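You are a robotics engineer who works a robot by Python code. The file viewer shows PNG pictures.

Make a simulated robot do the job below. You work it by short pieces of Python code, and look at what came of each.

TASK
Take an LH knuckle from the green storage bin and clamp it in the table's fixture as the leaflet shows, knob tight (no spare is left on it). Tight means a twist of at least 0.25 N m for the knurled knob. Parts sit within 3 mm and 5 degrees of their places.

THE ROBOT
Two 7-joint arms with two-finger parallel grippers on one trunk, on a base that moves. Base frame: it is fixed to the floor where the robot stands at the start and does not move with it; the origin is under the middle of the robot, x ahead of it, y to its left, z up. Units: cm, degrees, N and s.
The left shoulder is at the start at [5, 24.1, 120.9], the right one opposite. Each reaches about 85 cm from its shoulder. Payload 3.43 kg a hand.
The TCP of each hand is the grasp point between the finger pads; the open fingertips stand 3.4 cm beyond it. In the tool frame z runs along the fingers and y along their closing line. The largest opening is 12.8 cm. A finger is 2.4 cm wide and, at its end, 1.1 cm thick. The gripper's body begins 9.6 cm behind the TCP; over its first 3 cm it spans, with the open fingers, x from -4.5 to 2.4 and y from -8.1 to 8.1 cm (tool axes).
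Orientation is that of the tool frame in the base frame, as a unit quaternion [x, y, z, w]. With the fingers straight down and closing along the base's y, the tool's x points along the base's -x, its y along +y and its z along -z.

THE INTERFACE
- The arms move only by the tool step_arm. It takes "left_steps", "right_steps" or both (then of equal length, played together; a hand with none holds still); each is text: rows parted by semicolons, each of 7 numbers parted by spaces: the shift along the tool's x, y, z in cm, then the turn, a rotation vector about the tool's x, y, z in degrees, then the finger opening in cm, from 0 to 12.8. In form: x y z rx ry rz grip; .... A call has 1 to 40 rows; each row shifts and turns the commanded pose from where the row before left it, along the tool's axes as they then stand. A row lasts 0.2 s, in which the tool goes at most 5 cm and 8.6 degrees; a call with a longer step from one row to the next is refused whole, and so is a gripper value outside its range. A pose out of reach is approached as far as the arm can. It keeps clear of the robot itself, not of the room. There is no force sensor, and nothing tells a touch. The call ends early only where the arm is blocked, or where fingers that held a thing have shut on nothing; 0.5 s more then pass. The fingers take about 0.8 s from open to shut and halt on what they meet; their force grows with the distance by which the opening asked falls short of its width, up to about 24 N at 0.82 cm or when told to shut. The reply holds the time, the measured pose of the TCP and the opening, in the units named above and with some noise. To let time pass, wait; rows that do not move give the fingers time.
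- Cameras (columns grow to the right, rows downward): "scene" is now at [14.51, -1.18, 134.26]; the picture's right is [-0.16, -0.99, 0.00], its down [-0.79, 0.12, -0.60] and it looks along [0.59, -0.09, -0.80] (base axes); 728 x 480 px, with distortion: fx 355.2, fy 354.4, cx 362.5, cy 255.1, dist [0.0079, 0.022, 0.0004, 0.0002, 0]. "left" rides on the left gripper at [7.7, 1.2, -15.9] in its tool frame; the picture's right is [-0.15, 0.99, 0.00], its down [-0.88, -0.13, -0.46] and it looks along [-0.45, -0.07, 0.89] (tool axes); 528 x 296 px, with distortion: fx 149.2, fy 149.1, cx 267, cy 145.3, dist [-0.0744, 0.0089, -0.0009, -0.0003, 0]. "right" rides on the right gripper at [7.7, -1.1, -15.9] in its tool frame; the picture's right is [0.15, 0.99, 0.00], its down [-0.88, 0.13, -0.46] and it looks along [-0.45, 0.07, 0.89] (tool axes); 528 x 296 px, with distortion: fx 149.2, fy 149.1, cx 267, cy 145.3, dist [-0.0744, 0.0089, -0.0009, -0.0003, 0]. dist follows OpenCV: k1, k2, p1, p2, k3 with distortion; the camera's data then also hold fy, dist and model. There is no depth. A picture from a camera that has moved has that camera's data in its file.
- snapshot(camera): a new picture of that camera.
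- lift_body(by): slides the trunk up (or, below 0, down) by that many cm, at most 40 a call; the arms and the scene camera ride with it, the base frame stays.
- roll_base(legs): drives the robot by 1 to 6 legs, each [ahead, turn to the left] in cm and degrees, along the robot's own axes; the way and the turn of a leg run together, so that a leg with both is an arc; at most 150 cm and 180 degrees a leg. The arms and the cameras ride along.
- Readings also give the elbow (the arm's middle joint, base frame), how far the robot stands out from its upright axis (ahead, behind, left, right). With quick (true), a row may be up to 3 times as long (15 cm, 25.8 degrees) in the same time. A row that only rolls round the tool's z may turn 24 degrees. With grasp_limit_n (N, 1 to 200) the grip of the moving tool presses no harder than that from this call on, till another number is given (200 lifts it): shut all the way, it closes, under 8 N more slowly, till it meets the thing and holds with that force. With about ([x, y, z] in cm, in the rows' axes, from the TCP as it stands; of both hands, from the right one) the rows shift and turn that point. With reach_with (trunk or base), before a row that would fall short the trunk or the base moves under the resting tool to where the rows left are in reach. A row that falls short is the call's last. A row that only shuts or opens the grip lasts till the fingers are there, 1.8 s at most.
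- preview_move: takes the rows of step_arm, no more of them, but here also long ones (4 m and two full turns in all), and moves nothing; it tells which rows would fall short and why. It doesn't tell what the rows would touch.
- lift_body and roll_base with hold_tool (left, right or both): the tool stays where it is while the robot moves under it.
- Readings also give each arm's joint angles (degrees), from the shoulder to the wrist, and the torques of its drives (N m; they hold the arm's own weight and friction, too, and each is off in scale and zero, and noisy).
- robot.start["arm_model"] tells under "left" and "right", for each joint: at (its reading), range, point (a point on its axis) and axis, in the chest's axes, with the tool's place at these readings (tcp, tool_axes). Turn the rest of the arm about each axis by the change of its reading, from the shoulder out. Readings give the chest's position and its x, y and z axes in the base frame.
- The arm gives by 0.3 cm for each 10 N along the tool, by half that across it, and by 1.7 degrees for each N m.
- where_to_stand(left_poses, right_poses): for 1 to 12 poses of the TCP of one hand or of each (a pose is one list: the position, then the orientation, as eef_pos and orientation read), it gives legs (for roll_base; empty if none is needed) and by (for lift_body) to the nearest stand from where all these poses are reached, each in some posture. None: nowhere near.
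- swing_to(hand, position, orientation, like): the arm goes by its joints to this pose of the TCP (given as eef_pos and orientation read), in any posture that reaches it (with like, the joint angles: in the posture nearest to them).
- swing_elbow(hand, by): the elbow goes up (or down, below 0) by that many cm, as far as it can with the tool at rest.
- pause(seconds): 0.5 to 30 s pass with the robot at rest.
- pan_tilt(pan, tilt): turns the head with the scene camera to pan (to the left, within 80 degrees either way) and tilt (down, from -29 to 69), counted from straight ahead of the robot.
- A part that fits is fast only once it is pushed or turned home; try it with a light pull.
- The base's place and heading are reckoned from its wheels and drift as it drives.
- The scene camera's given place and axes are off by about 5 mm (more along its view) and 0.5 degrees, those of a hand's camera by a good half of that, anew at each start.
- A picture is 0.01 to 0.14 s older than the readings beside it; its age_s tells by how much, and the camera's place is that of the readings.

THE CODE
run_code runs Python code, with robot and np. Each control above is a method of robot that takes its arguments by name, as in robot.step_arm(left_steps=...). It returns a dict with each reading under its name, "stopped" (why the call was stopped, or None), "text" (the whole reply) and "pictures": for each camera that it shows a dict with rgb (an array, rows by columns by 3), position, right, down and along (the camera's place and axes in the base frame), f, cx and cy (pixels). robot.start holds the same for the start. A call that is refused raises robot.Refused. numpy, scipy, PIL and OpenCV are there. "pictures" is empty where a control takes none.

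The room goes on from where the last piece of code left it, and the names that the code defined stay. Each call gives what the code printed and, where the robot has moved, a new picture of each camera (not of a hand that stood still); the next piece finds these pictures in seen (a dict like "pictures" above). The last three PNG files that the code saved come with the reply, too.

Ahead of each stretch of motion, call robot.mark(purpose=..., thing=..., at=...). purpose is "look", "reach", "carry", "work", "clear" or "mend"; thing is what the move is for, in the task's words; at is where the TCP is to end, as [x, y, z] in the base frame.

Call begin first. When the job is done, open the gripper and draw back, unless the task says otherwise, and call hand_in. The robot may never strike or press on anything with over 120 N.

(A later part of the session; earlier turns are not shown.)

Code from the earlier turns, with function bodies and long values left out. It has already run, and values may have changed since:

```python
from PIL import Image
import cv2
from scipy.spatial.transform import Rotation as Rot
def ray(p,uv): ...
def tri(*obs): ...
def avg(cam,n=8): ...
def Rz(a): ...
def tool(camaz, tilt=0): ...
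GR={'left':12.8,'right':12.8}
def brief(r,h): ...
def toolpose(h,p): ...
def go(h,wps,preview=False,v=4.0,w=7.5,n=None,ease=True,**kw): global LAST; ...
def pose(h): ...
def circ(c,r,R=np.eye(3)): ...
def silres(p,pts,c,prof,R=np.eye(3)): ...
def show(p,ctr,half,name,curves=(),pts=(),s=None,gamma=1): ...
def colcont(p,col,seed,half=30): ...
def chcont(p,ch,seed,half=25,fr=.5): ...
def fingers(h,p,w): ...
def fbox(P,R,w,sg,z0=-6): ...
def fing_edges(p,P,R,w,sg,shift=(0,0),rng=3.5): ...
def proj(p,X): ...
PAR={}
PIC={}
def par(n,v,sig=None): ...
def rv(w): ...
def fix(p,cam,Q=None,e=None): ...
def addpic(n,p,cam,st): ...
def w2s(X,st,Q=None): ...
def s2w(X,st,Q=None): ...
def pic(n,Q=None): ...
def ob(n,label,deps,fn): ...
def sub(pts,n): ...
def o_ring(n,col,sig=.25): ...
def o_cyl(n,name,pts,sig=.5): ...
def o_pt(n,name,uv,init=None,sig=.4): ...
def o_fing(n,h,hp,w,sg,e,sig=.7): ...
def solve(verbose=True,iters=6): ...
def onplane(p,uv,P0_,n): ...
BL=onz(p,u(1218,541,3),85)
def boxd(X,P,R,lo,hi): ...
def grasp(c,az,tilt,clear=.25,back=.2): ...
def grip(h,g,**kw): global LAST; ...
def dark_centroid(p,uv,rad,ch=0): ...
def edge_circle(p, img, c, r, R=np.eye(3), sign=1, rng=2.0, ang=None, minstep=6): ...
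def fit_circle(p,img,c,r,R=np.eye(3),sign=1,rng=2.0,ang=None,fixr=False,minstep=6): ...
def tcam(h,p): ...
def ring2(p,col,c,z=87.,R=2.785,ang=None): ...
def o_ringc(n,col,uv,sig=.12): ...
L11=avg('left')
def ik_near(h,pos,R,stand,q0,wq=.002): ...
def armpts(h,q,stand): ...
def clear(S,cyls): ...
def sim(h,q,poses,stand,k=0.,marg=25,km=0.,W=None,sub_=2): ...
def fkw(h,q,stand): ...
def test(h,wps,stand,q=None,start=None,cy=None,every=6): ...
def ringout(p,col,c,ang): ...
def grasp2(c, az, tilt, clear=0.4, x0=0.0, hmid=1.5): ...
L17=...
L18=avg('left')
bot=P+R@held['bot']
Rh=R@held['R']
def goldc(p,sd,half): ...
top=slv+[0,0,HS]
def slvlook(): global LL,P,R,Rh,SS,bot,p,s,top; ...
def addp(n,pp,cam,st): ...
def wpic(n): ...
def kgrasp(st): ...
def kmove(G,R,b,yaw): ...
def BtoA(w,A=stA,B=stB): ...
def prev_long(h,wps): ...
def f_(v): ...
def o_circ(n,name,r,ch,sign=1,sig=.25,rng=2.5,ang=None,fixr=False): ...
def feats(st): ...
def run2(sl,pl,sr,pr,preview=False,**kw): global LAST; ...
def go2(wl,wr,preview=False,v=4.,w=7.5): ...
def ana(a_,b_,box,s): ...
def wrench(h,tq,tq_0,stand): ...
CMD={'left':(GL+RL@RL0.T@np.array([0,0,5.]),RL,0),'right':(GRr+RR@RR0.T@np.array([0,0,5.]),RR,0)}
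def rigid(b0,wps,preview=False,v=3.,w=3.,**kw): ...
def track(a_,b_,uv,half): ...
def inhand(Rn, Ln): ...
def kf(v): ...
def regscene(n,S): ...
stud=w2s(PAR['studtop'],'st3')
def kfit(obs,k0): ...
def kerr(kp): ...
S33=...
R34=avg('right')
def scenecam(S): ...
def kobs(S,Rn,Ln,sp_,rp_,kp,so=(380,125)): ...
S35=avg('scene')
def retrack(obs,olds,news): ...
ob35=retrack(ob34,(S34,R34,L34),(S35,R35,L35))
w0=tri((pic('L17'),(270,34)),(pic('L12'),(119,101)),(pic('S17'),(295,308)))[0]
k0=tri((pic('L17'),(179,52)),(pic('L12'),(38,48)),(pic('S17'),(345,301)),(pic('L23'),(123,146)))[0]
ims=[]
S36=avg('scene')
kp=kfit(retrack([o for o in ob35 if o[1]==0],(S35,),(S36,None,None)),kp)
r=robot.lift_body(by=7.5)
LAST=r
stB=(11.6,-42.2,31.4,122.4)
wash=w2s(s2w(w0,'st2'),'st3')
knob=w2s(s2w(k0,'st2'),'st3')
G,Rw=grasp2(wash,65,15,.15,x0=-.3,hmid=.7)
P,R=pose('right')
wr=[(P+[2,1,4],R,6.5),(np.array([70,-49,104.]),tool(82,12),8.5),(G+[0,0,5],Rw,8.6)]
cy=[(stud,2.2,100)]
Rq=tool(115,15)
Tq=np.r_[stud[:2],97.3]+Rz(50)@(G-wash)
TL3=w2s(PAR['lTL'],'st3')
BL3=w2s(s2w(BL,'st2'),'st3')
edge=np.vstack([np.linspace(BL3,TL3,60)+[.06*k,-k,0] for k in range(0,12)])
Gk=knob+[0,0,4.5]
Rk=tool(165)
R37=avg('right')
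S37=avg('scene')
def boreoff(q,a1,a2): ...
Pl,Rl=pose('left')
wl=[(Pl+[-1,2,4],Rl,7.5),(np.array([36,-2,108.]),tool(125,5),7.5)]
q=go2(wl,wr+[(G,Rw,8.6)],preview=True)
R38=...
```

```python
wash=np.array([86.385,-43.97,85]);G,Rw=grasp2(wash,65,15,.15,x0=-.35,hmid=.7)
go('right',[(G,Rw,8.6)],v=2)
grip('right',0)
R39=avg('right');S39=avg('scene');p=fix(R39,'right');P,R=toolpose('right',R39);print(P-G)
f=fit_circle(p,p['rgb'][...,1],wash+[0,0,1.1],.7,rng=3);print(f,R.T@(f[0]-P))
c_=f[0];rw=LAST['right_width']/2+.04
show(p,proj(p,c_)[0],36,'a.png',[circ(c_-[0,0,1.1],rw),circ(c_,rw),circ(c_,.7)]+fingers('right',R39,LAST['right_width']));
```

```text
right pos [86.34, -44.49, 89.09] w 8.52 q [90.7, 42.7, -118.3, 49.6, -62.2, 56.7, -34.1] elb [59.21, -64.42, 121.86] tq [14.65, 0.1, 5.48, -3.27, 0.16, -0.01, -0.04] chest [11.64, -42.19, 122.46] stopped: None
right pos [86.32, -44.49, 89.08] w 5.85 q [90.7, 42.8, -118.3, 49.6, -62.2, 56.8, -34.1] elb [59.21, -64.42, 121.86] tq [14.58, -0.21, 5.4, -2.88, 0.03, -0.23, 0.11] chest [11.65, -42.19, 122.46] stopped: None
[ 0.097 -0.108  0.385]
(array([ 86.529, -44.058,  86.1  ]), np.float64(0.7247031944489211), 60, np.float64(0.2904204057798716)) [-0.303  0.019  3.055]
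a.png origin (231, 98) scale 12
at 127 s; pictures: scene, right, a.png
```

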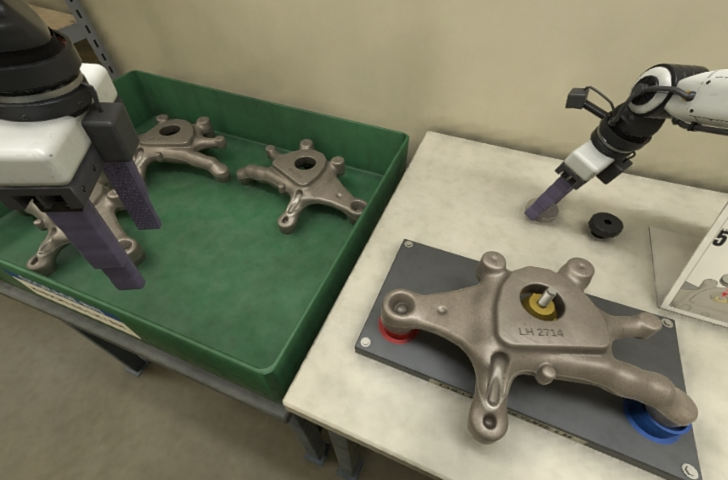

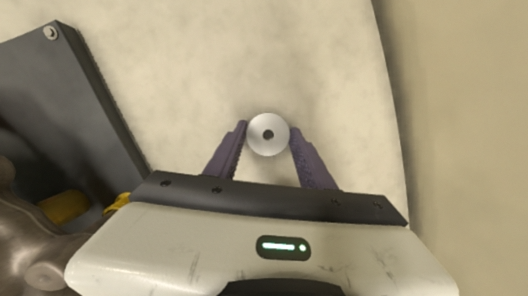

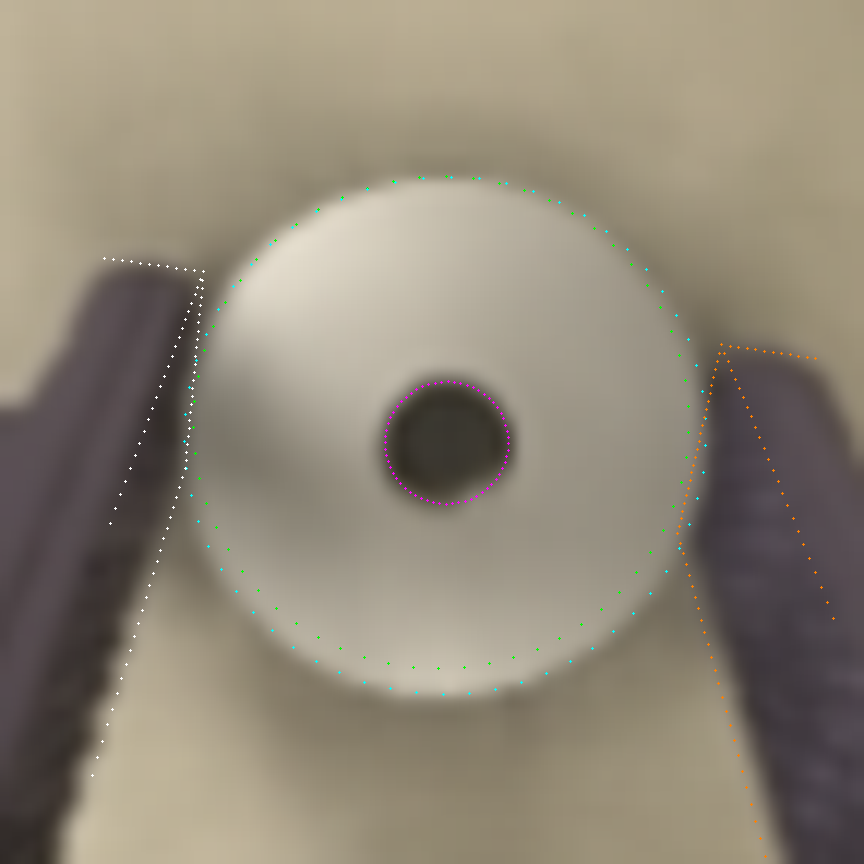

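```python
s=fix(S39,'scene')
ln=[]
for sg in(-1,1):
    B=fbox(P,R,5.85,sg,.8);ln.append(np.vstack([np.linspace(B[i],B[j],15) for i in range(8) for j in range(i) if bin(i^j).count('1')==1]))
show(s,(545,203),26,'a.png',ln[:2]+[circ(wash,2.95),circ(wash+[0,0,1.1],2.95)],gamma=.7)
for pp in(R38,R39):
    q=fix(pp,'right');print(fit_circle(q,q['rgb'][...,2],c_,2.95,sign=-1,rng=3,ang=lambda a:20<a<150 or -150<a<-40),toolpose('right',pp)[0])
q=pic('L17');print(fit_circle(q,q['rgb'][...,2],w0,2.95,sign=-1,rng=3))
q=pic('L23');print(fit_circle(q,q['rgb'][...,2],w0,2.95,sign=-1,rng=3))
```

```text
a.png origin (519, 177) scale 17
(array([ 86.367, -43.922,  86.1  ]), np.float64(2.9338690346049083), 40, np.float64(0.1570437500187948)) [ 86.097 -44.356  93.618]
(array([ 86.482, -44.07 ,  86.1  ]), np.float64(2.9665586463159155), 40, np.float64(0.09762405572262155)) [ 86.291 -44.489  89.13 ]
(array([ 86.326, -45.132,  86.08 ]), np.float64(2.9359927586720014), 60, np.float64(0.14576605138057905))
(array([ 86.234, -45.12 ,  86.08 ]), np.float64(2.9327005837131015), 41, np.float64(0.2854303070528202))
at 127 s; pictures: a.png
```

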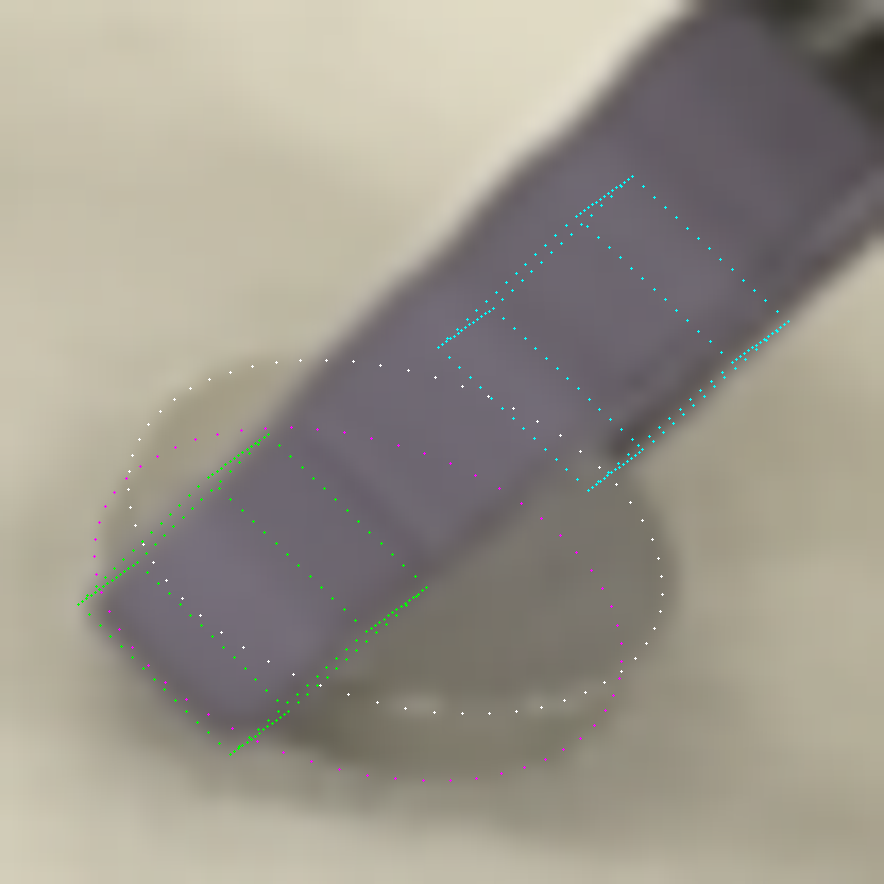

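```python
o,d=ray(tcam('right',R39),proj(p,f[0])[0]);topt=o+d*(2.92-o[2])/d[2];print(topt)
held=dict(top=topt,R=R.T);held['bot']=topt-1.1*held['R'][:,2]
Rp=Rz(55)@R;T=np.r_[stud[:2],97.27]-Rp@held['bot']
wp=[(P+[-1.5,0,8],R,0),(T+[14,0,5],Rz(-15)@Rp,0),(T+[0,0,4.0],Rp,0)]
q=go('right',wp+[(T,Rp,0)],preview=True)
def wlook():
    global RR_,SS,P,R,bot,top,Rh,p,s
    RR_=avg('right');SS=avg('scene');p=fix(RR_,'right');s=fix(SS,'scene');P,R=toolpose('right',RR_);print(P-T,np.degrees(Rot.from_matrix(R@Rp.T).as_rotvec()),np.array(LAST['right_eef_pos'])-T)
    bot=P+R@held['bot'];top=P+R@held['top'];Rh=R@held['R'];print('bot',bot,'stud',stud)
    show(p,proj(p,top)[0],26,'a.png',[circ(bot,.68,Rh),circ(top,2.94,Rh),circ(top,.7,Rh),circ(stud,.48)],gamma=.8)
    show(s,proj(s,bot)[0],45,'b.png',[circ(bot,2.95,Rh),circ(top,2.95,Rh),circ(top,.7,Rh),circ(stud,.48),circ([*stud[:2],96.88],1.5)],gamma=.8)
if 'every row' in q['text']:
    robot.mark(purpose="carry",thing="washer onto the stud",at=T.round(1).tolist())
    go('right',wp,v=3.2)
    wlook();R40,S40=RR_,SS
```

```text
[-0.246  0.009  2.92 ]
15 rows
every row is in reach
right pos [55.62, -45.47, 105.25] w 5.85 q [124.9, 73.2, -117.2, 124.8, -69.2, 78.2, -40.3] elb [51.6, -80.17, 127.77] tq [7.5, -4.0, 7.39, -2.17, 0.4, -0.13, 0.04] chest [11.67, -42.19, 122.41] stopped: None
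[ 0.067 -0.241  3.919] [-0.012 -0.077  0.213] [ 0.124 -0.137  3.995]
bot [ 55.331 -45.119 101.188] stud [ 55.26  -44.877  99.962]
a.png origin (241, 108) scale 17
b.png origin (513, 239) scale 10
at 131 s; pictures: scene, right, a.png, b.png
```

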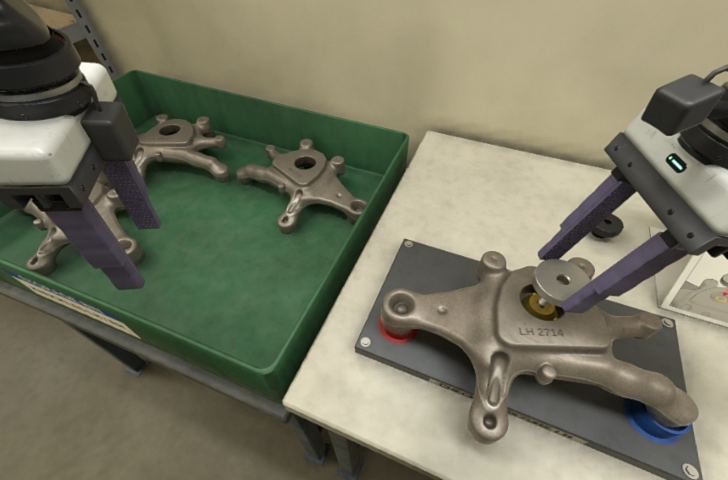

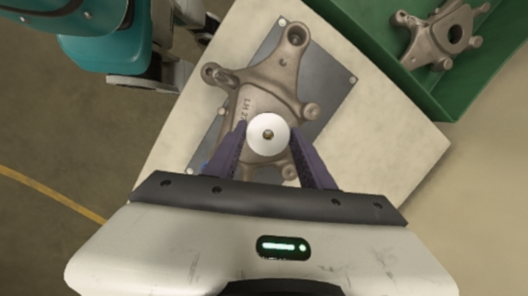

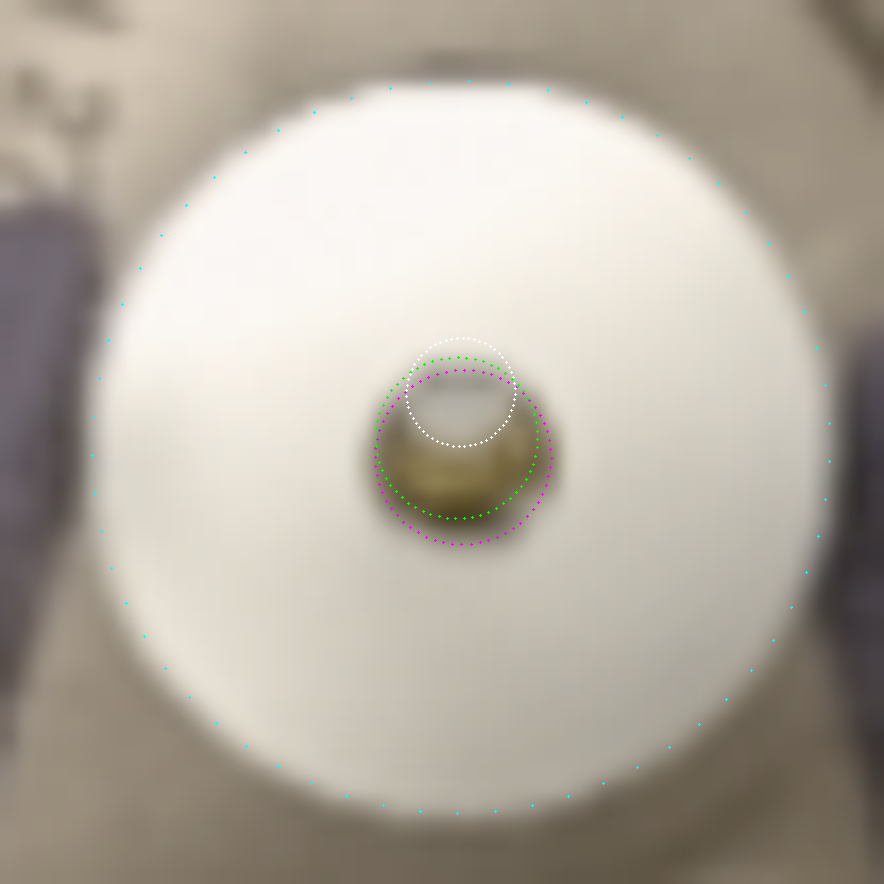

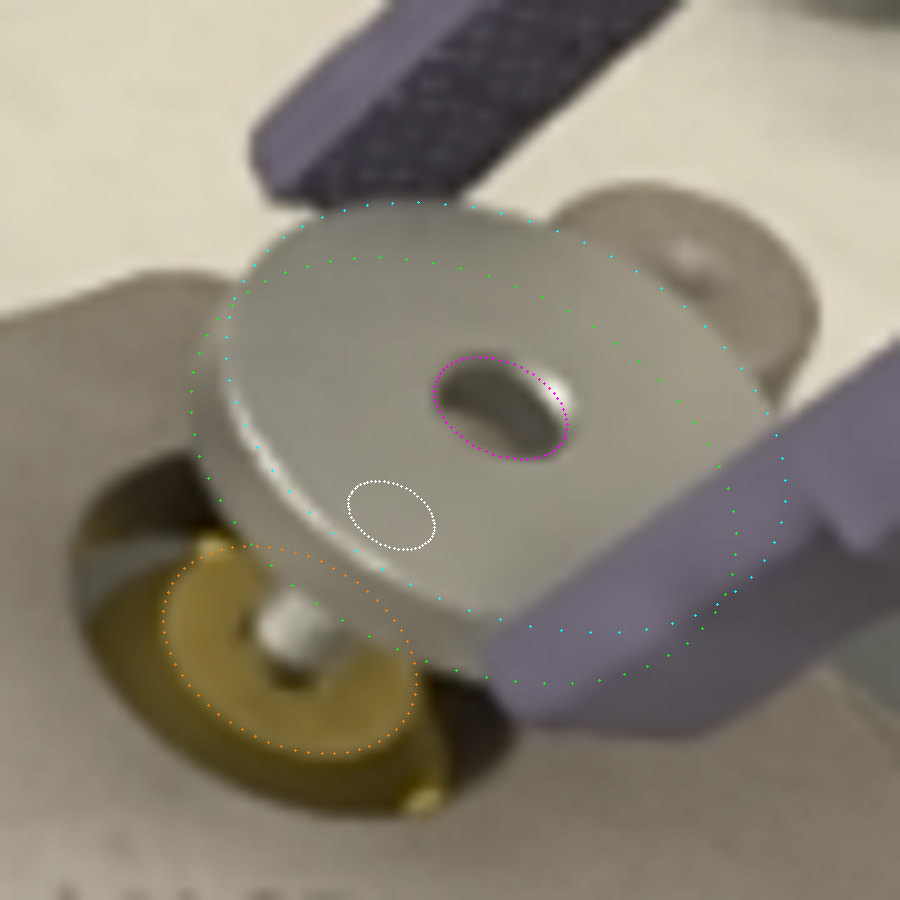

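```python
go('right',[(P+[-.07,.23,-.85],R,0)],v=.6)
wlook();R41,S41=RR_,SS
```

```text
right pos [55.52, -45.28, 104.3] w 5.85 q [123.6, 72.8, -117.6, 125.1, -70.4, 76.7, -39.9] elb [51.86, -79.87, 127.52] tq [7.97, -4.78, 7.25, -2.58, 0.36, -0.19, 0.01] chest [11.67, -42.18, 122.41] stopped: None
[ 0.028 -0.012  3.001] [-0.04  -0.089  0.149] [0.024 0.053 3.045]
bot [ 55.293 -44.893 100.27 ] stud [ 55.26  -44.877  99.962]
a.png origin (241, 108) scale 17
b.png origin (507, 243) scale 10
at 132 s; pictures: scene, right, a.png, b.png
```

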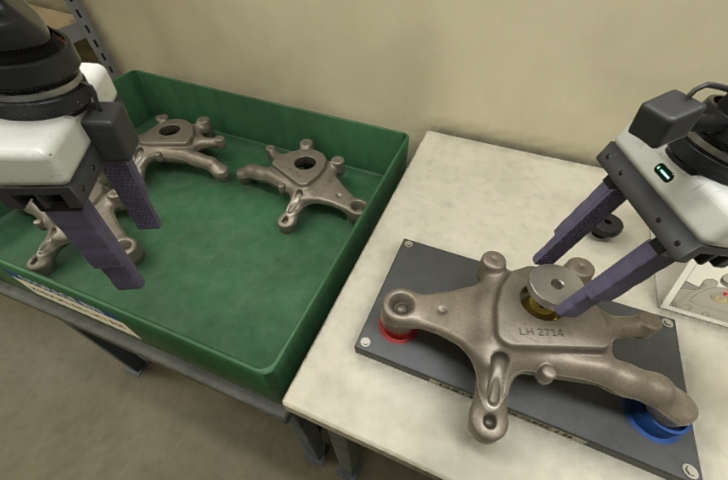

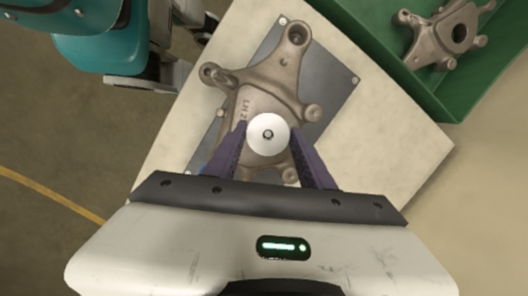

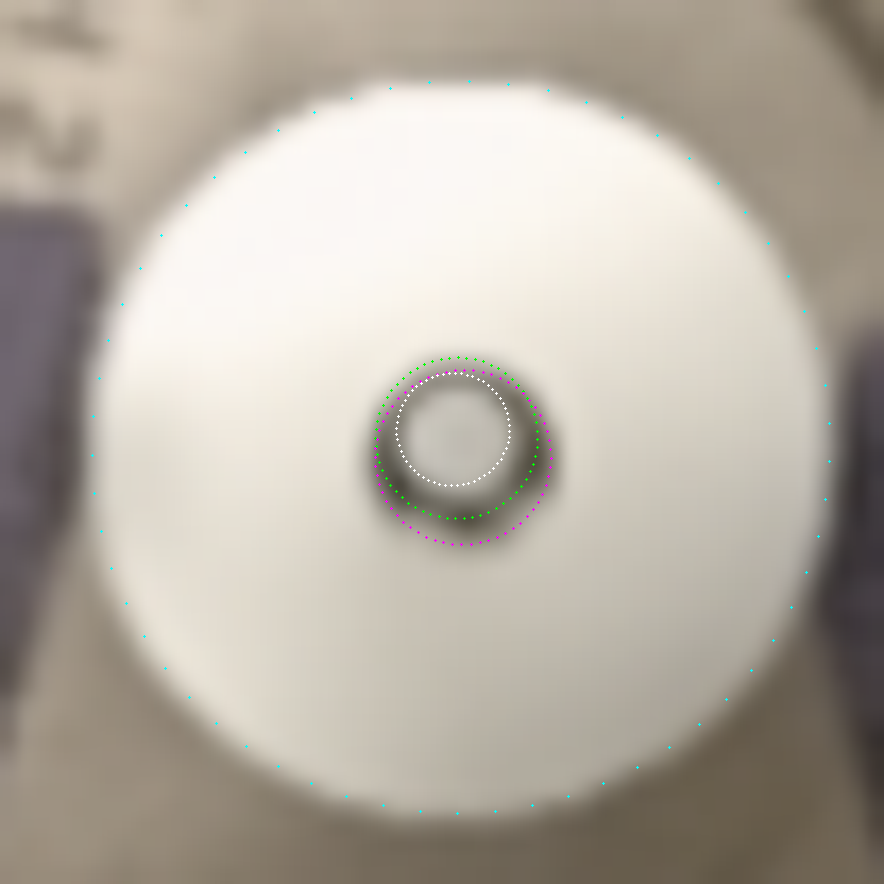

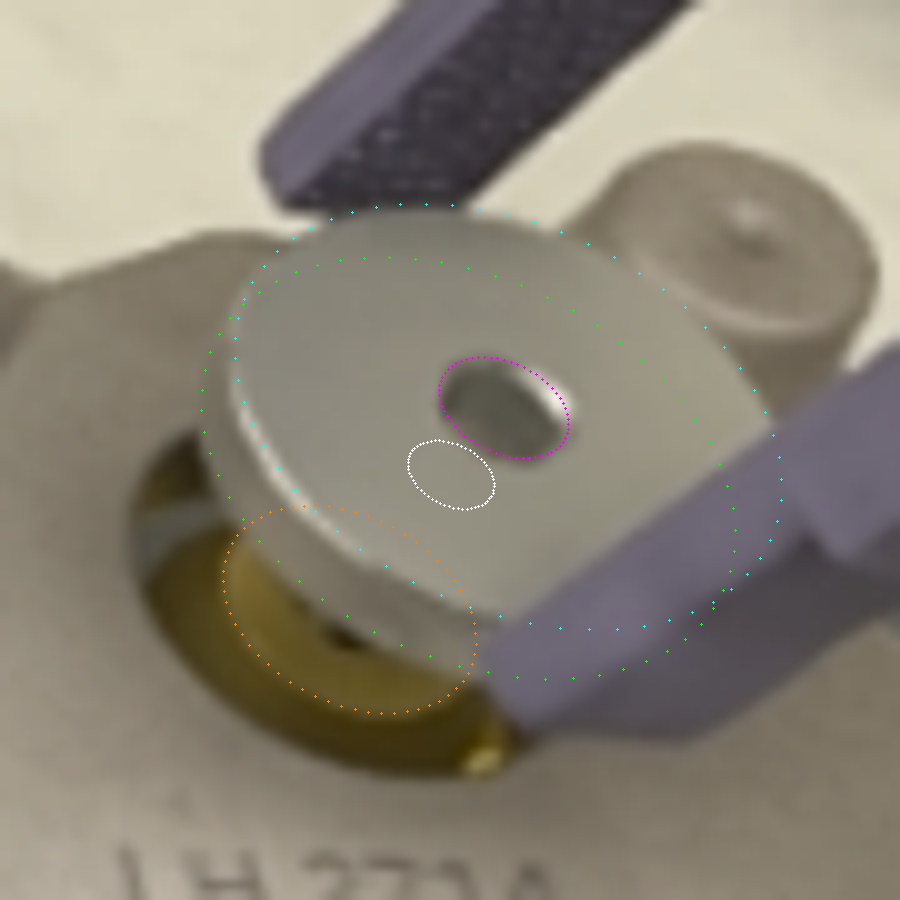

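```python
tq=np.array(LAST['right_joint torques'])
go('right',[(P+[0,0,-3.05],R,0)],v=.7)
print(wrench('right',LAST['right_joint torques'],tq,stB))
wlook();R42,S42=RR_,SS
```

```text
right pos [55.39, -45.22, 101.51] w 5.85 q [119.6, 72.7, -119.2, 125.6, -74.4, 72.9, -39.8] elb [52.18, -79.71, 126.77] tq [5.91, -4.23, 6.15, -1.06, 0.46, -0.78, -0.02] chest [11.62, -42.23, 122.42] stopped: None
(array([-4.9, -1.3, -7.2]), array([ 1.38, -0.85, -0.31]))
[-0.139  0.2    0.196] [-0.189 -0.072  0.095] [-0.106  0.113  0.255]
bot [ 55.125 -44.69   97.464] stud [ 55.26  -44.877  99.962]
a.png origin (241, 108) scale 17
b.png origin (496, 255) scale 10
at 133 s; pictures: scene, right, a.png, b.png
```

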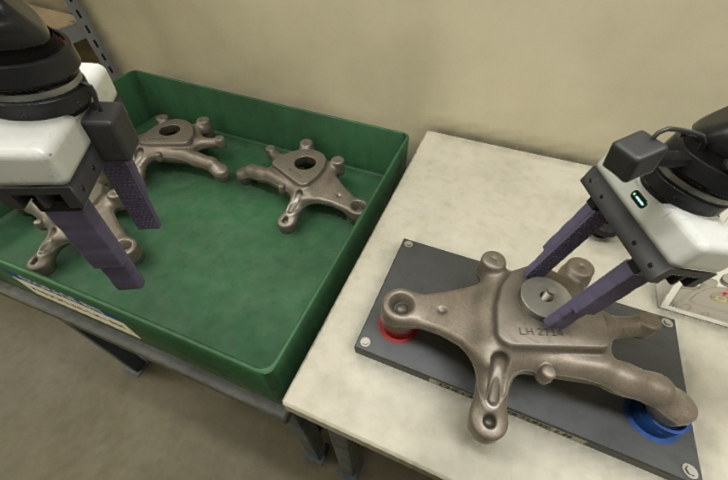

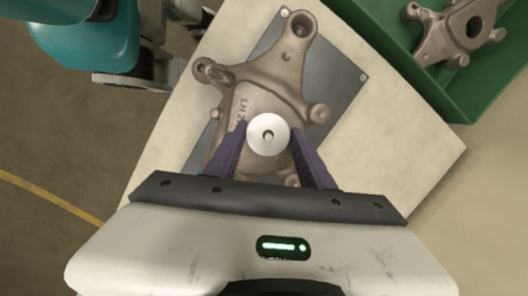

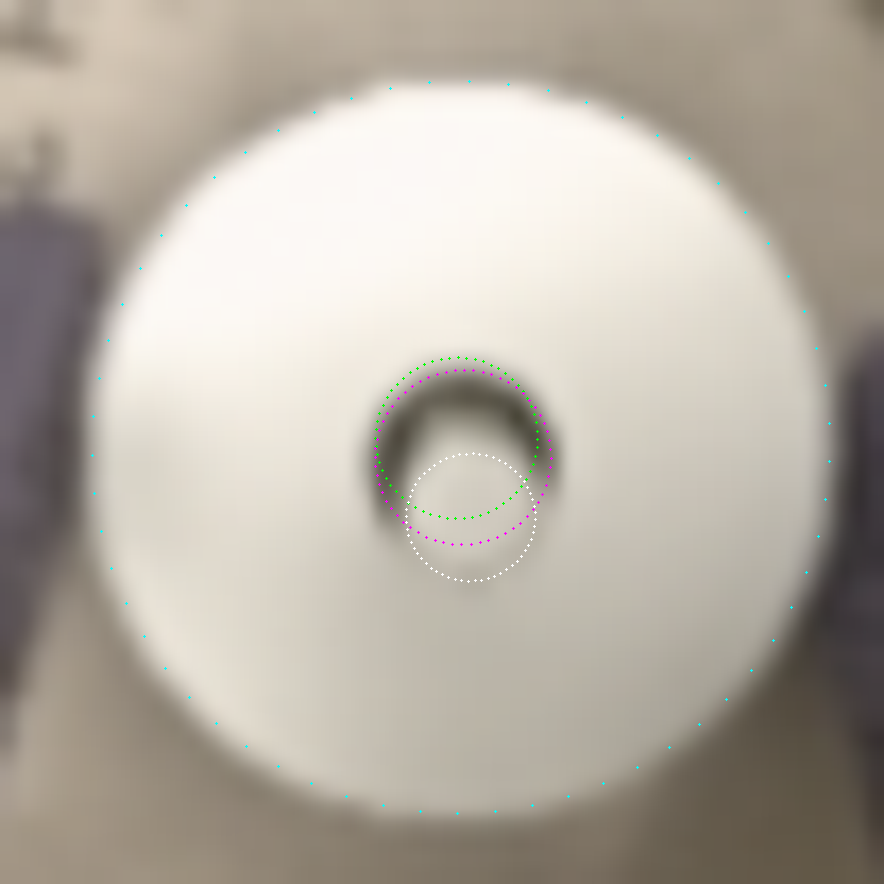

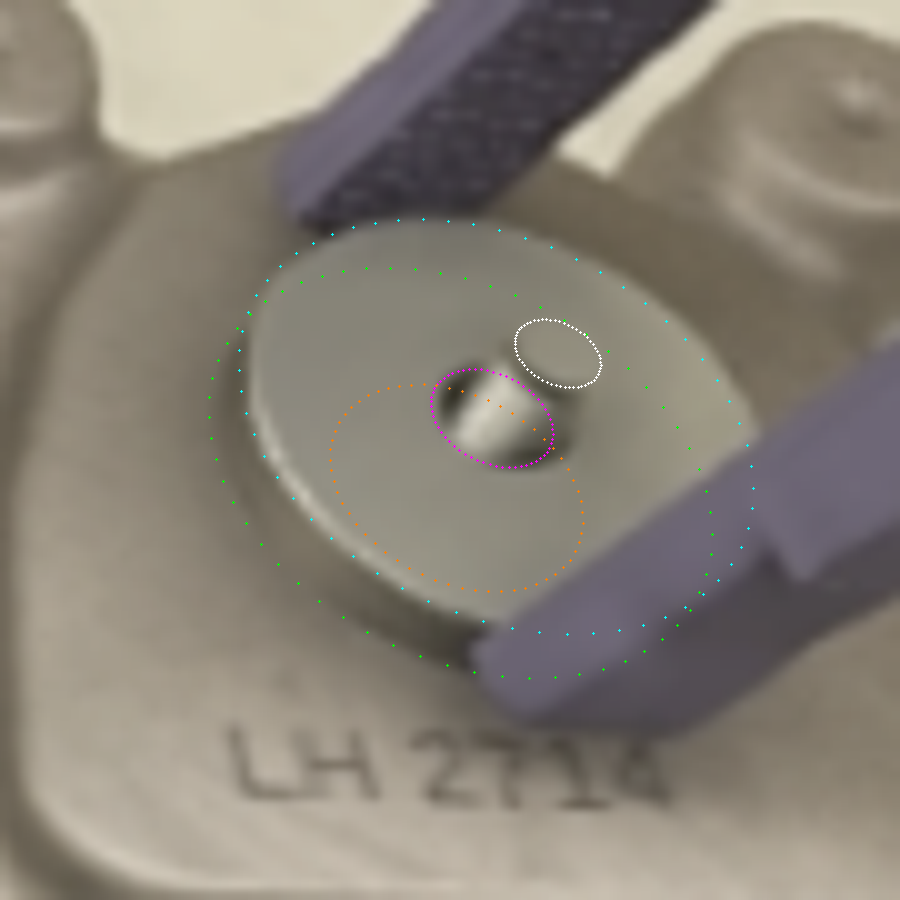

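```python
Rk=tool(118);Gk=knob+[0,0,4.45]
wp=[(P+[1,0,4.5],R,8),(np.array([72,-47,105.]),tool(119,6),7.7),(np.array([83.5,-52,100.]),Rk,7.7),(Gk+[0,0,4.5],Rk,7.7)]
q=go('right',wp+[(Gk,Rk,7.7)],preview=True)
if 'every row' in q['text']:
    robot.mark(purpose="clear",thing="washer",at=wp[0][0].round(1).tolist())
    grip('right',8)
    robot.mark(purpose="reach",thing="knurled knob (leaflet step 6)",at=Gk.round(1).tolist())
    go('right',wp,v=3.5)
    R43=avg('right');S43=avg('scene');p=fix(R43,'right');print(pose('right')[0]-Gk,np.degrees(Rot.from_matrix(pose('right')[1]@Rk.T).as_rotvec()))
    f=fit_circle(p,p['rgb'][...,1],knob+[0,0,3],.6,rng=3,minstep=2);print(f,f[0]-knob)
    show(p,proj(p,knob+[0,0,2])[0],40,'a.png',[circ(knob+[0,0,1.5],2.6),circ(knob+[0,0,3],2.6),circ(knob+[0,0,3],.6)]+fingers('right',R43,7.7),gamma=.6)
    s=fix(S43,'scene');c_=np.r_[stud[:2],97.3]
    show(s,proj(s,c_)[0],36,'b.png',[circ(c_,2.95),circ(c_+[0,0,1.1],2.95),circ(c_+[0,0,1.1],.7),circ(stud,.48)],gamma=.8)
```

```text
14 rows
every row is in reach
right pos [55.41, -45.05, 101.31] w 7.99 q [119.4, 72.5, -119.3, 125.7, -74.6, 72.5, -39.6] elb [52.15, -79.59, 126.97] tq [7.11, -3.2, 6.6, -1.53, 0.19, -0.11, -0.04] chest [11.52, -42.28, 122.36] stopped: None
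right pos [85.45, -54.89, 93.96] w 7.67 q [96.5, 47.5, -117.9, 47.4, -70.6, 76.6, -90.1] elb [58.93, -66.84, 123.98] tq [13.98, -0.6, 4.6, -2.76, -0.03, 0.05, 0.08] chest [11.53, -42.28, 122.39] stopped: None
[ 0.047 -0.005  4.425] [-0.009  0.319 -0.009]
(array([ 85.333, -54.733,  88.   ]), np.float64(0.6304011962696386), 49, np.float64(0.07432635716398703)) [-0.057  0.137  3.   ]
a.png origin (227, 83) scale 11
b.png origin (506, 265) scale 12
at 137 s; pictures: scene, right, a.png, b.png
```

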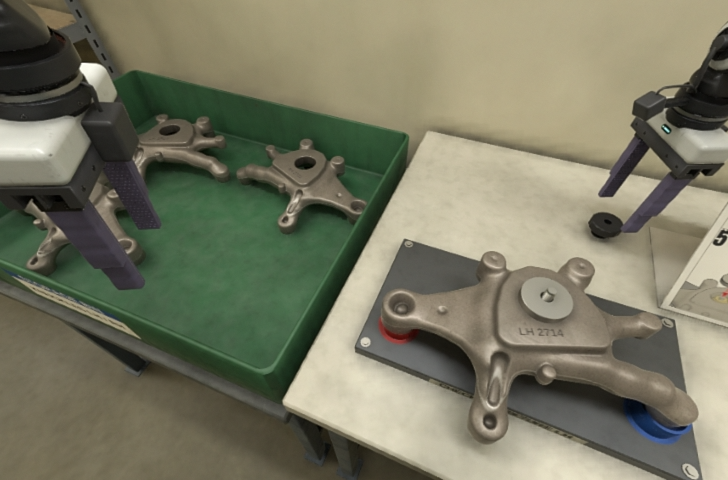

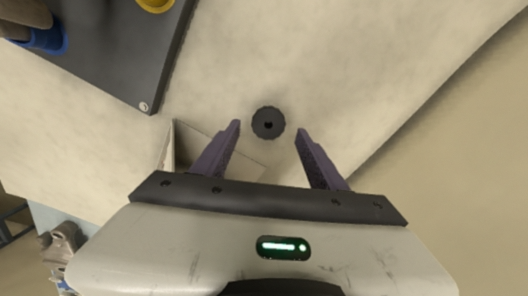

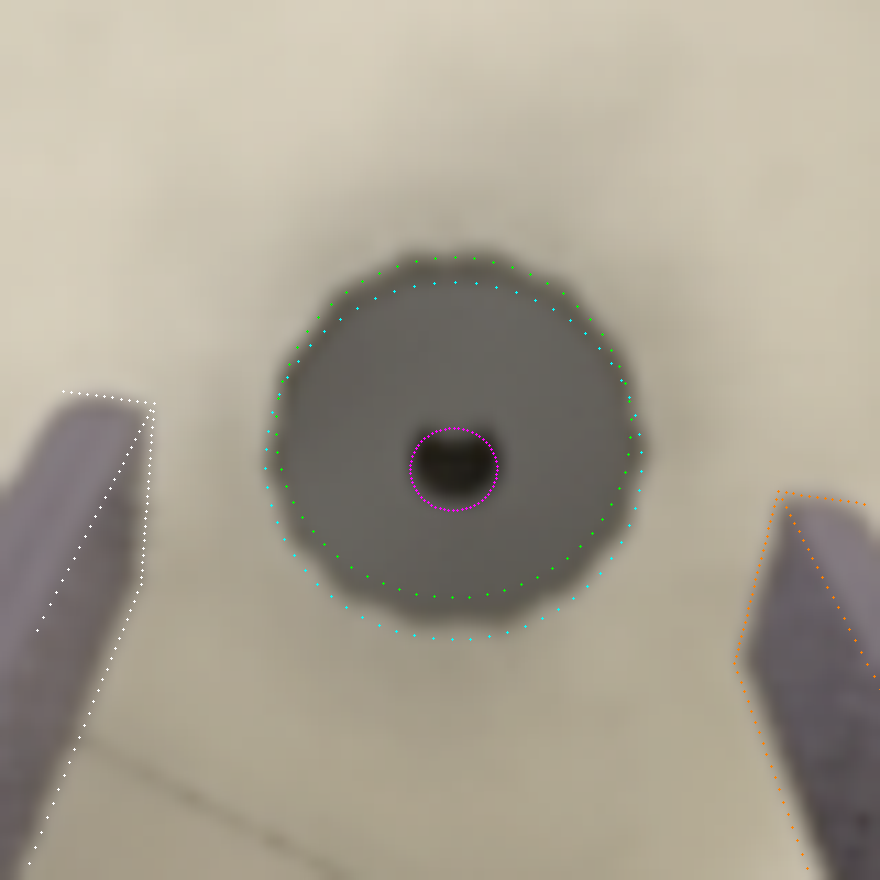

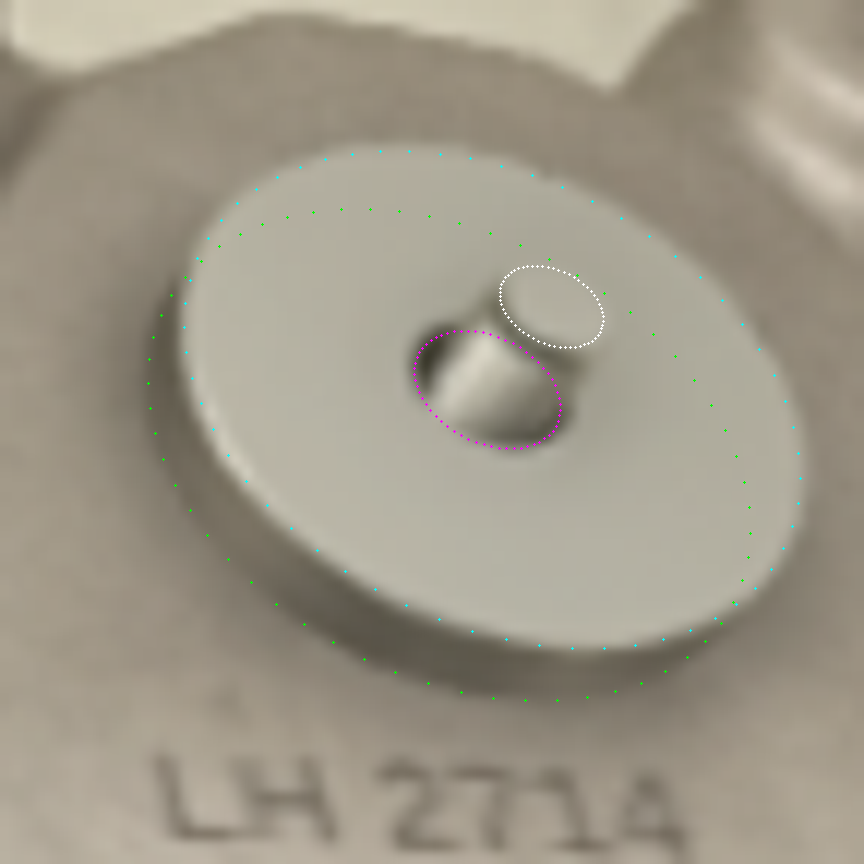

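```python
knob=np.array([85.33,-54.74,85]);Gk=knob+[0,0,4.4]
go('right',[(Gk,Rk,7.7)],v=2)
R44a=avg('right')
grip('right',0)
R44=avg('right');S44=avg('scene');p=fix(R44,'right');P,R=toolpose('right',R44);print(P-Gk,np.degrees(Rot.from_matrix(R@Rk.T).as_rotvec()))
for pp in(R44a,R44):
    q=tcam('right',pp);Rt=np.diag([1.,-1,-1]);print(fit_circle(q,q['rgb'][...,1],[0,0,1.4],.6,Rt,rng=3,minstep=2),fit_circle(q,q['rgb'][...,1],[0,0,2.1],2.7,Rt,rng=3,ang=lambda a:30<a<130 or -150<a<-50))
q=tcam('right',R44)
show(q,proj(q,[0,0,2])[0],30,'a.png',[circ([0,0,2.9],2.6),circ([0,0,1.4],2.6),circ([0,0,1.4],.6)],gamma=.6)
s=fix(S44,'scene');show(s,proj(s,knob+[0,0,2])[0],26,'b.png',[circ(knob,1.3),circ(knob+[0,0,3],2.55),circ(knob+[0,0,3],.6)],gamma=.6);
```

```text
right pos [85.25, -54.66, 89.41] w 7.67 q [90.9, 46.6, -117.2, 46.1, -70.4, 71.4, -90.4] elb [59.11, -66.44, 121.39] tq [13.31, -0.07, 5.12, -2.69, 0.02, 0.05, 0.05] chest [11.53, -42.28, 122.39] stopped: None
right pos [85.23, -54.63, 89.4] w 5.31 q [90.9, 46.6, -117.2, 46.2, -70.4, 71.3, -90.3] elb [59.11, -66.44, 121.39] tq [13.53, -0.19, 4.75, -3.0, 0.01, 0.15, 0.02] chest [11.52, -42.28, 122.39] stopped: None
[-0.112  0.043  0.106] [ 0.276 -0.318 -0.149]
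(array([-0.065,  0.02 ,  1.4  ]), np.float64(0.6089060598642543), 60, np.float64(0.12577980053154375)) (array([-0.141,  0.04 ,  2.1  ]), np.float64(2.8348715206673294), 32, np.float64(0.27804081255501145))
(array([-0.143,  0.008,  1.4  ]), np.float64(0.6147346256021369), 60, np.float64(0.17384602912633576)) (array([-0.217,  0.028,  2.1  ]), np.float64(2.845653295699812), 33, np.float64(0.30752931051289717))
a.png origin (238, 105) scale 15
b.png origin (577, 199) scale 17
at 140 s; pictures: scene, right, a.png, b.png
```

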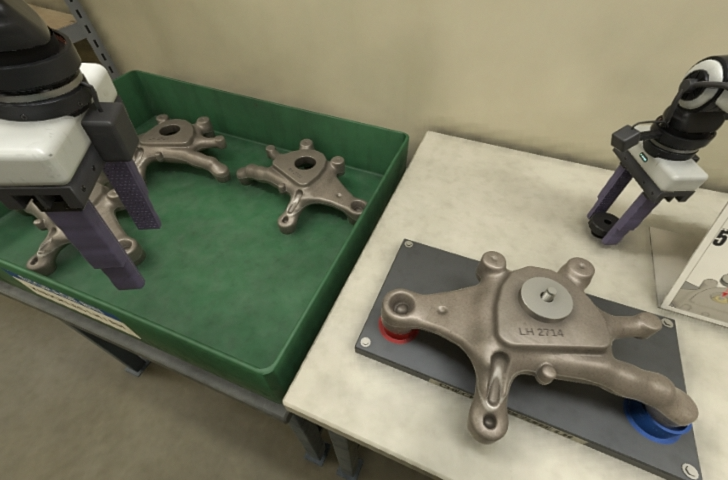

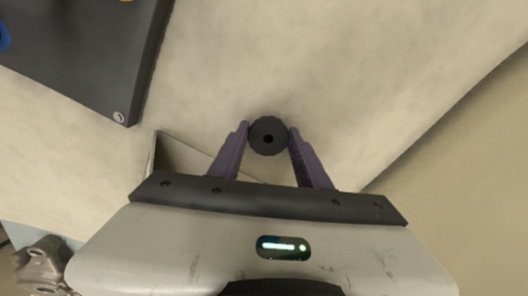

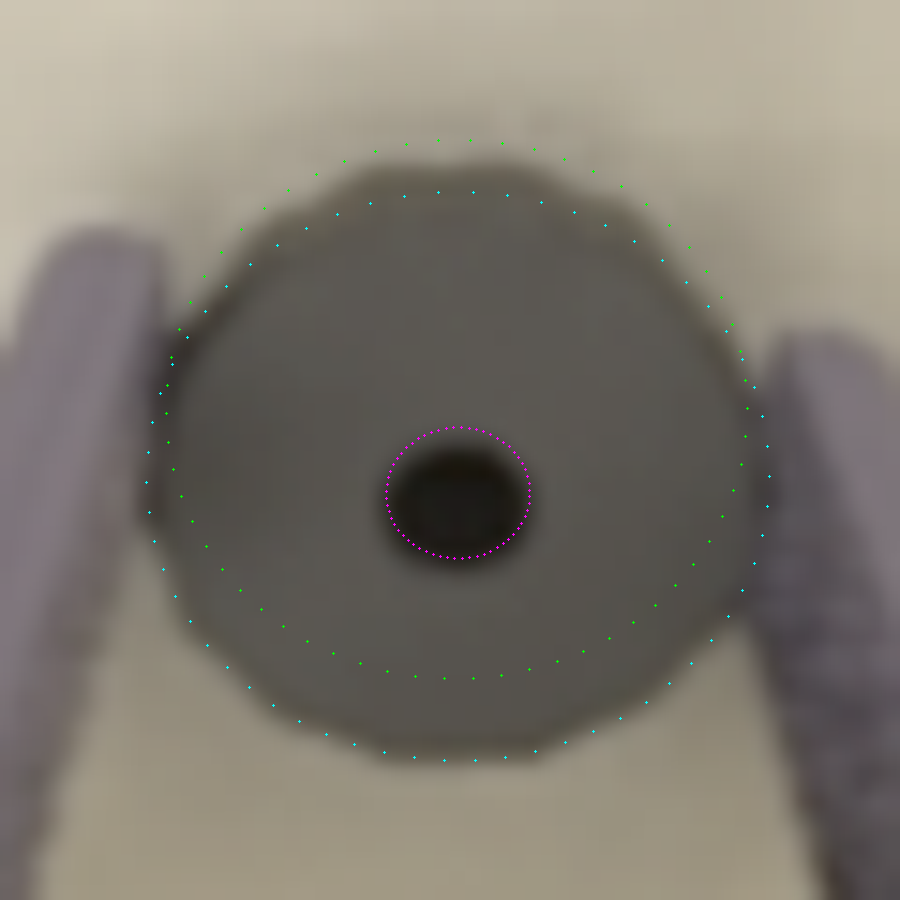

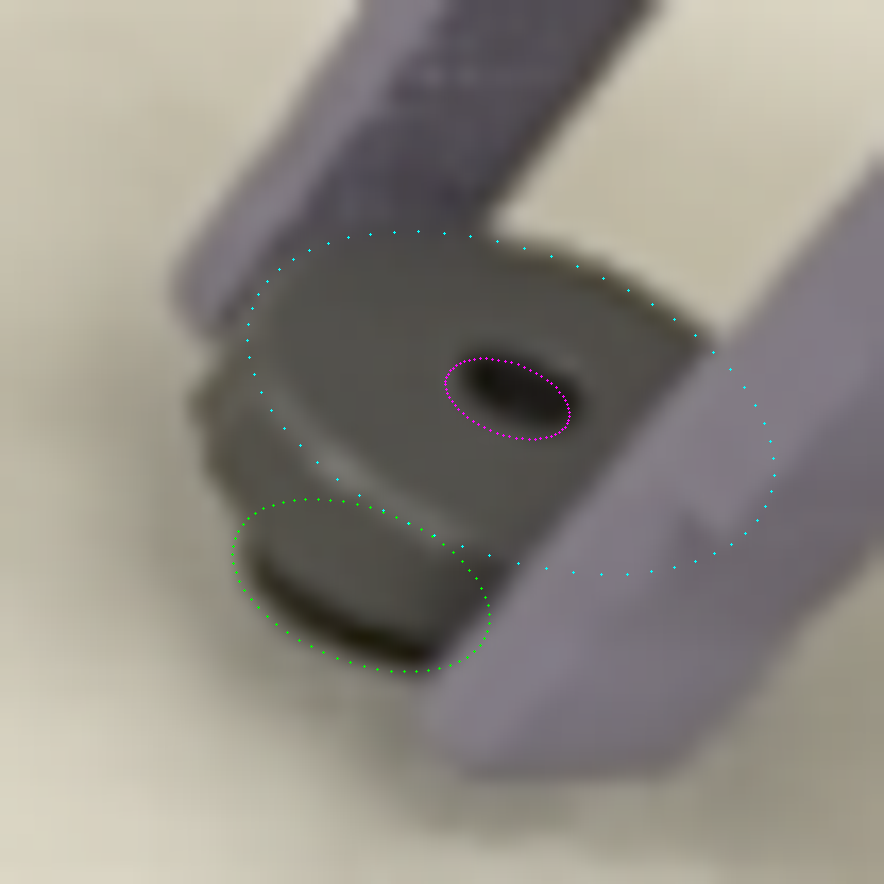

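```python
held=dict(top=np.array([-.15,.01,1.42]),R=R.T);held['bot']=held['top']-3.0*held['R'][:,2];print(held['bot'])
Rp=tool(255);T=np.r_[stud[:2],100]-Rp@held['bot']
wp=[(P+[-.7,1.8,6],R,0),(np.array([79,-47,103.]),tool(150),0),(np.array([66,-45,107.]),tool(210),0),(T+[0,0,1.2],Rp,0)]
test('right',wp+[(T,Rp,0)],stB,cy=cy)
q=go('right',wp+[(T-[0,0,.5],Rp,0)],preview=True,w=8.2)
def klook(pics=True):
    global RR_,SS,P,R,bot,top,Rh,p,s
    RR_=avg('right');SS=avg('scene');p=fix(RR_,'right');s=fix(SS,'scene');P,R=toolpose('right',RR_)
    bot=P+R@held['bot'];top=P+R@held['top'];Rh=R@held['R'];print('P',P,'eef',LAST['right_eef_pos'],'axis tilt',np.degrees(R[:2,2]),'bot-stud',bot-stud)
    if pics:
        show(p,(268,120),80,'a.png',[circ(top,2.6,Rh),circ(top,.6,Rh),circ([*stud[:2],98.45],2.95)]+kf(kseat)[1:],gamma=.7,s=6)
        show(s,proj(s,bot)[0],45,'b.png',[circ(bot,1.3,Rh),circ(top,2.6,Rh),circ(top,.6,Rh),circ(stud,.48),circ([*stud[:2],98.45],2.95)],gamma=.7)
kseat=np.r_[stud[:2]+[.04,.11],97.28,.35,-.1,-2.75]
if 'every row' in q['text']:
    robot.mark(purpose="carry",thing="knurled knob onto the stud",at=T.round(1).tolist())
    go('right',wp,w=8.2)
    klook();R45,S45=RR_,SS
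```

```text
[-0.155 -0.011  4.42 ]
    5 [ 105.   49. -111.   65.  -77.   85.  -97.] [ 58. -68. 127.] 0.0
    11 [ 113.   55. -110.   89.  -77.   90. -122.] [ 57. -71. 129.] 0.0
    17 [ 119.   60. -109.  114.  -75.   90. -146.] [ 55. -75. 130.] 0.0
    22 [ 118.   62. -110.  126.  -77.   87. -162.] [ 55. -75. 129.] 0.0
   clear [12.2 12.9] err 0.0
21 rows
every row is in reach
right pos [55.32, -45.09, 105.43] w 5.31 q [119.5, 61.9, -109.5, 125.6, -75.1, 88.1, -162.7] elb [54.52, -75.29, 129.81] tq [8.76, -2.67, 6.64, -2.49, 0.14, 0.22, 0.06] chest [11.53, -42.27, 122.32] stopped: None
P [ 55.261 -45.189 105.525] eef [55.32, -45.09, 105.43] axis tilt [ 0.067 -0.417] bot-stud [ 0.057 -0.197  1.142]
a.png origin (188, 40) scale 6
b.png origin (512, 239) scale 10
at 144 s; pictures: scene, right, a.png, b.png
```

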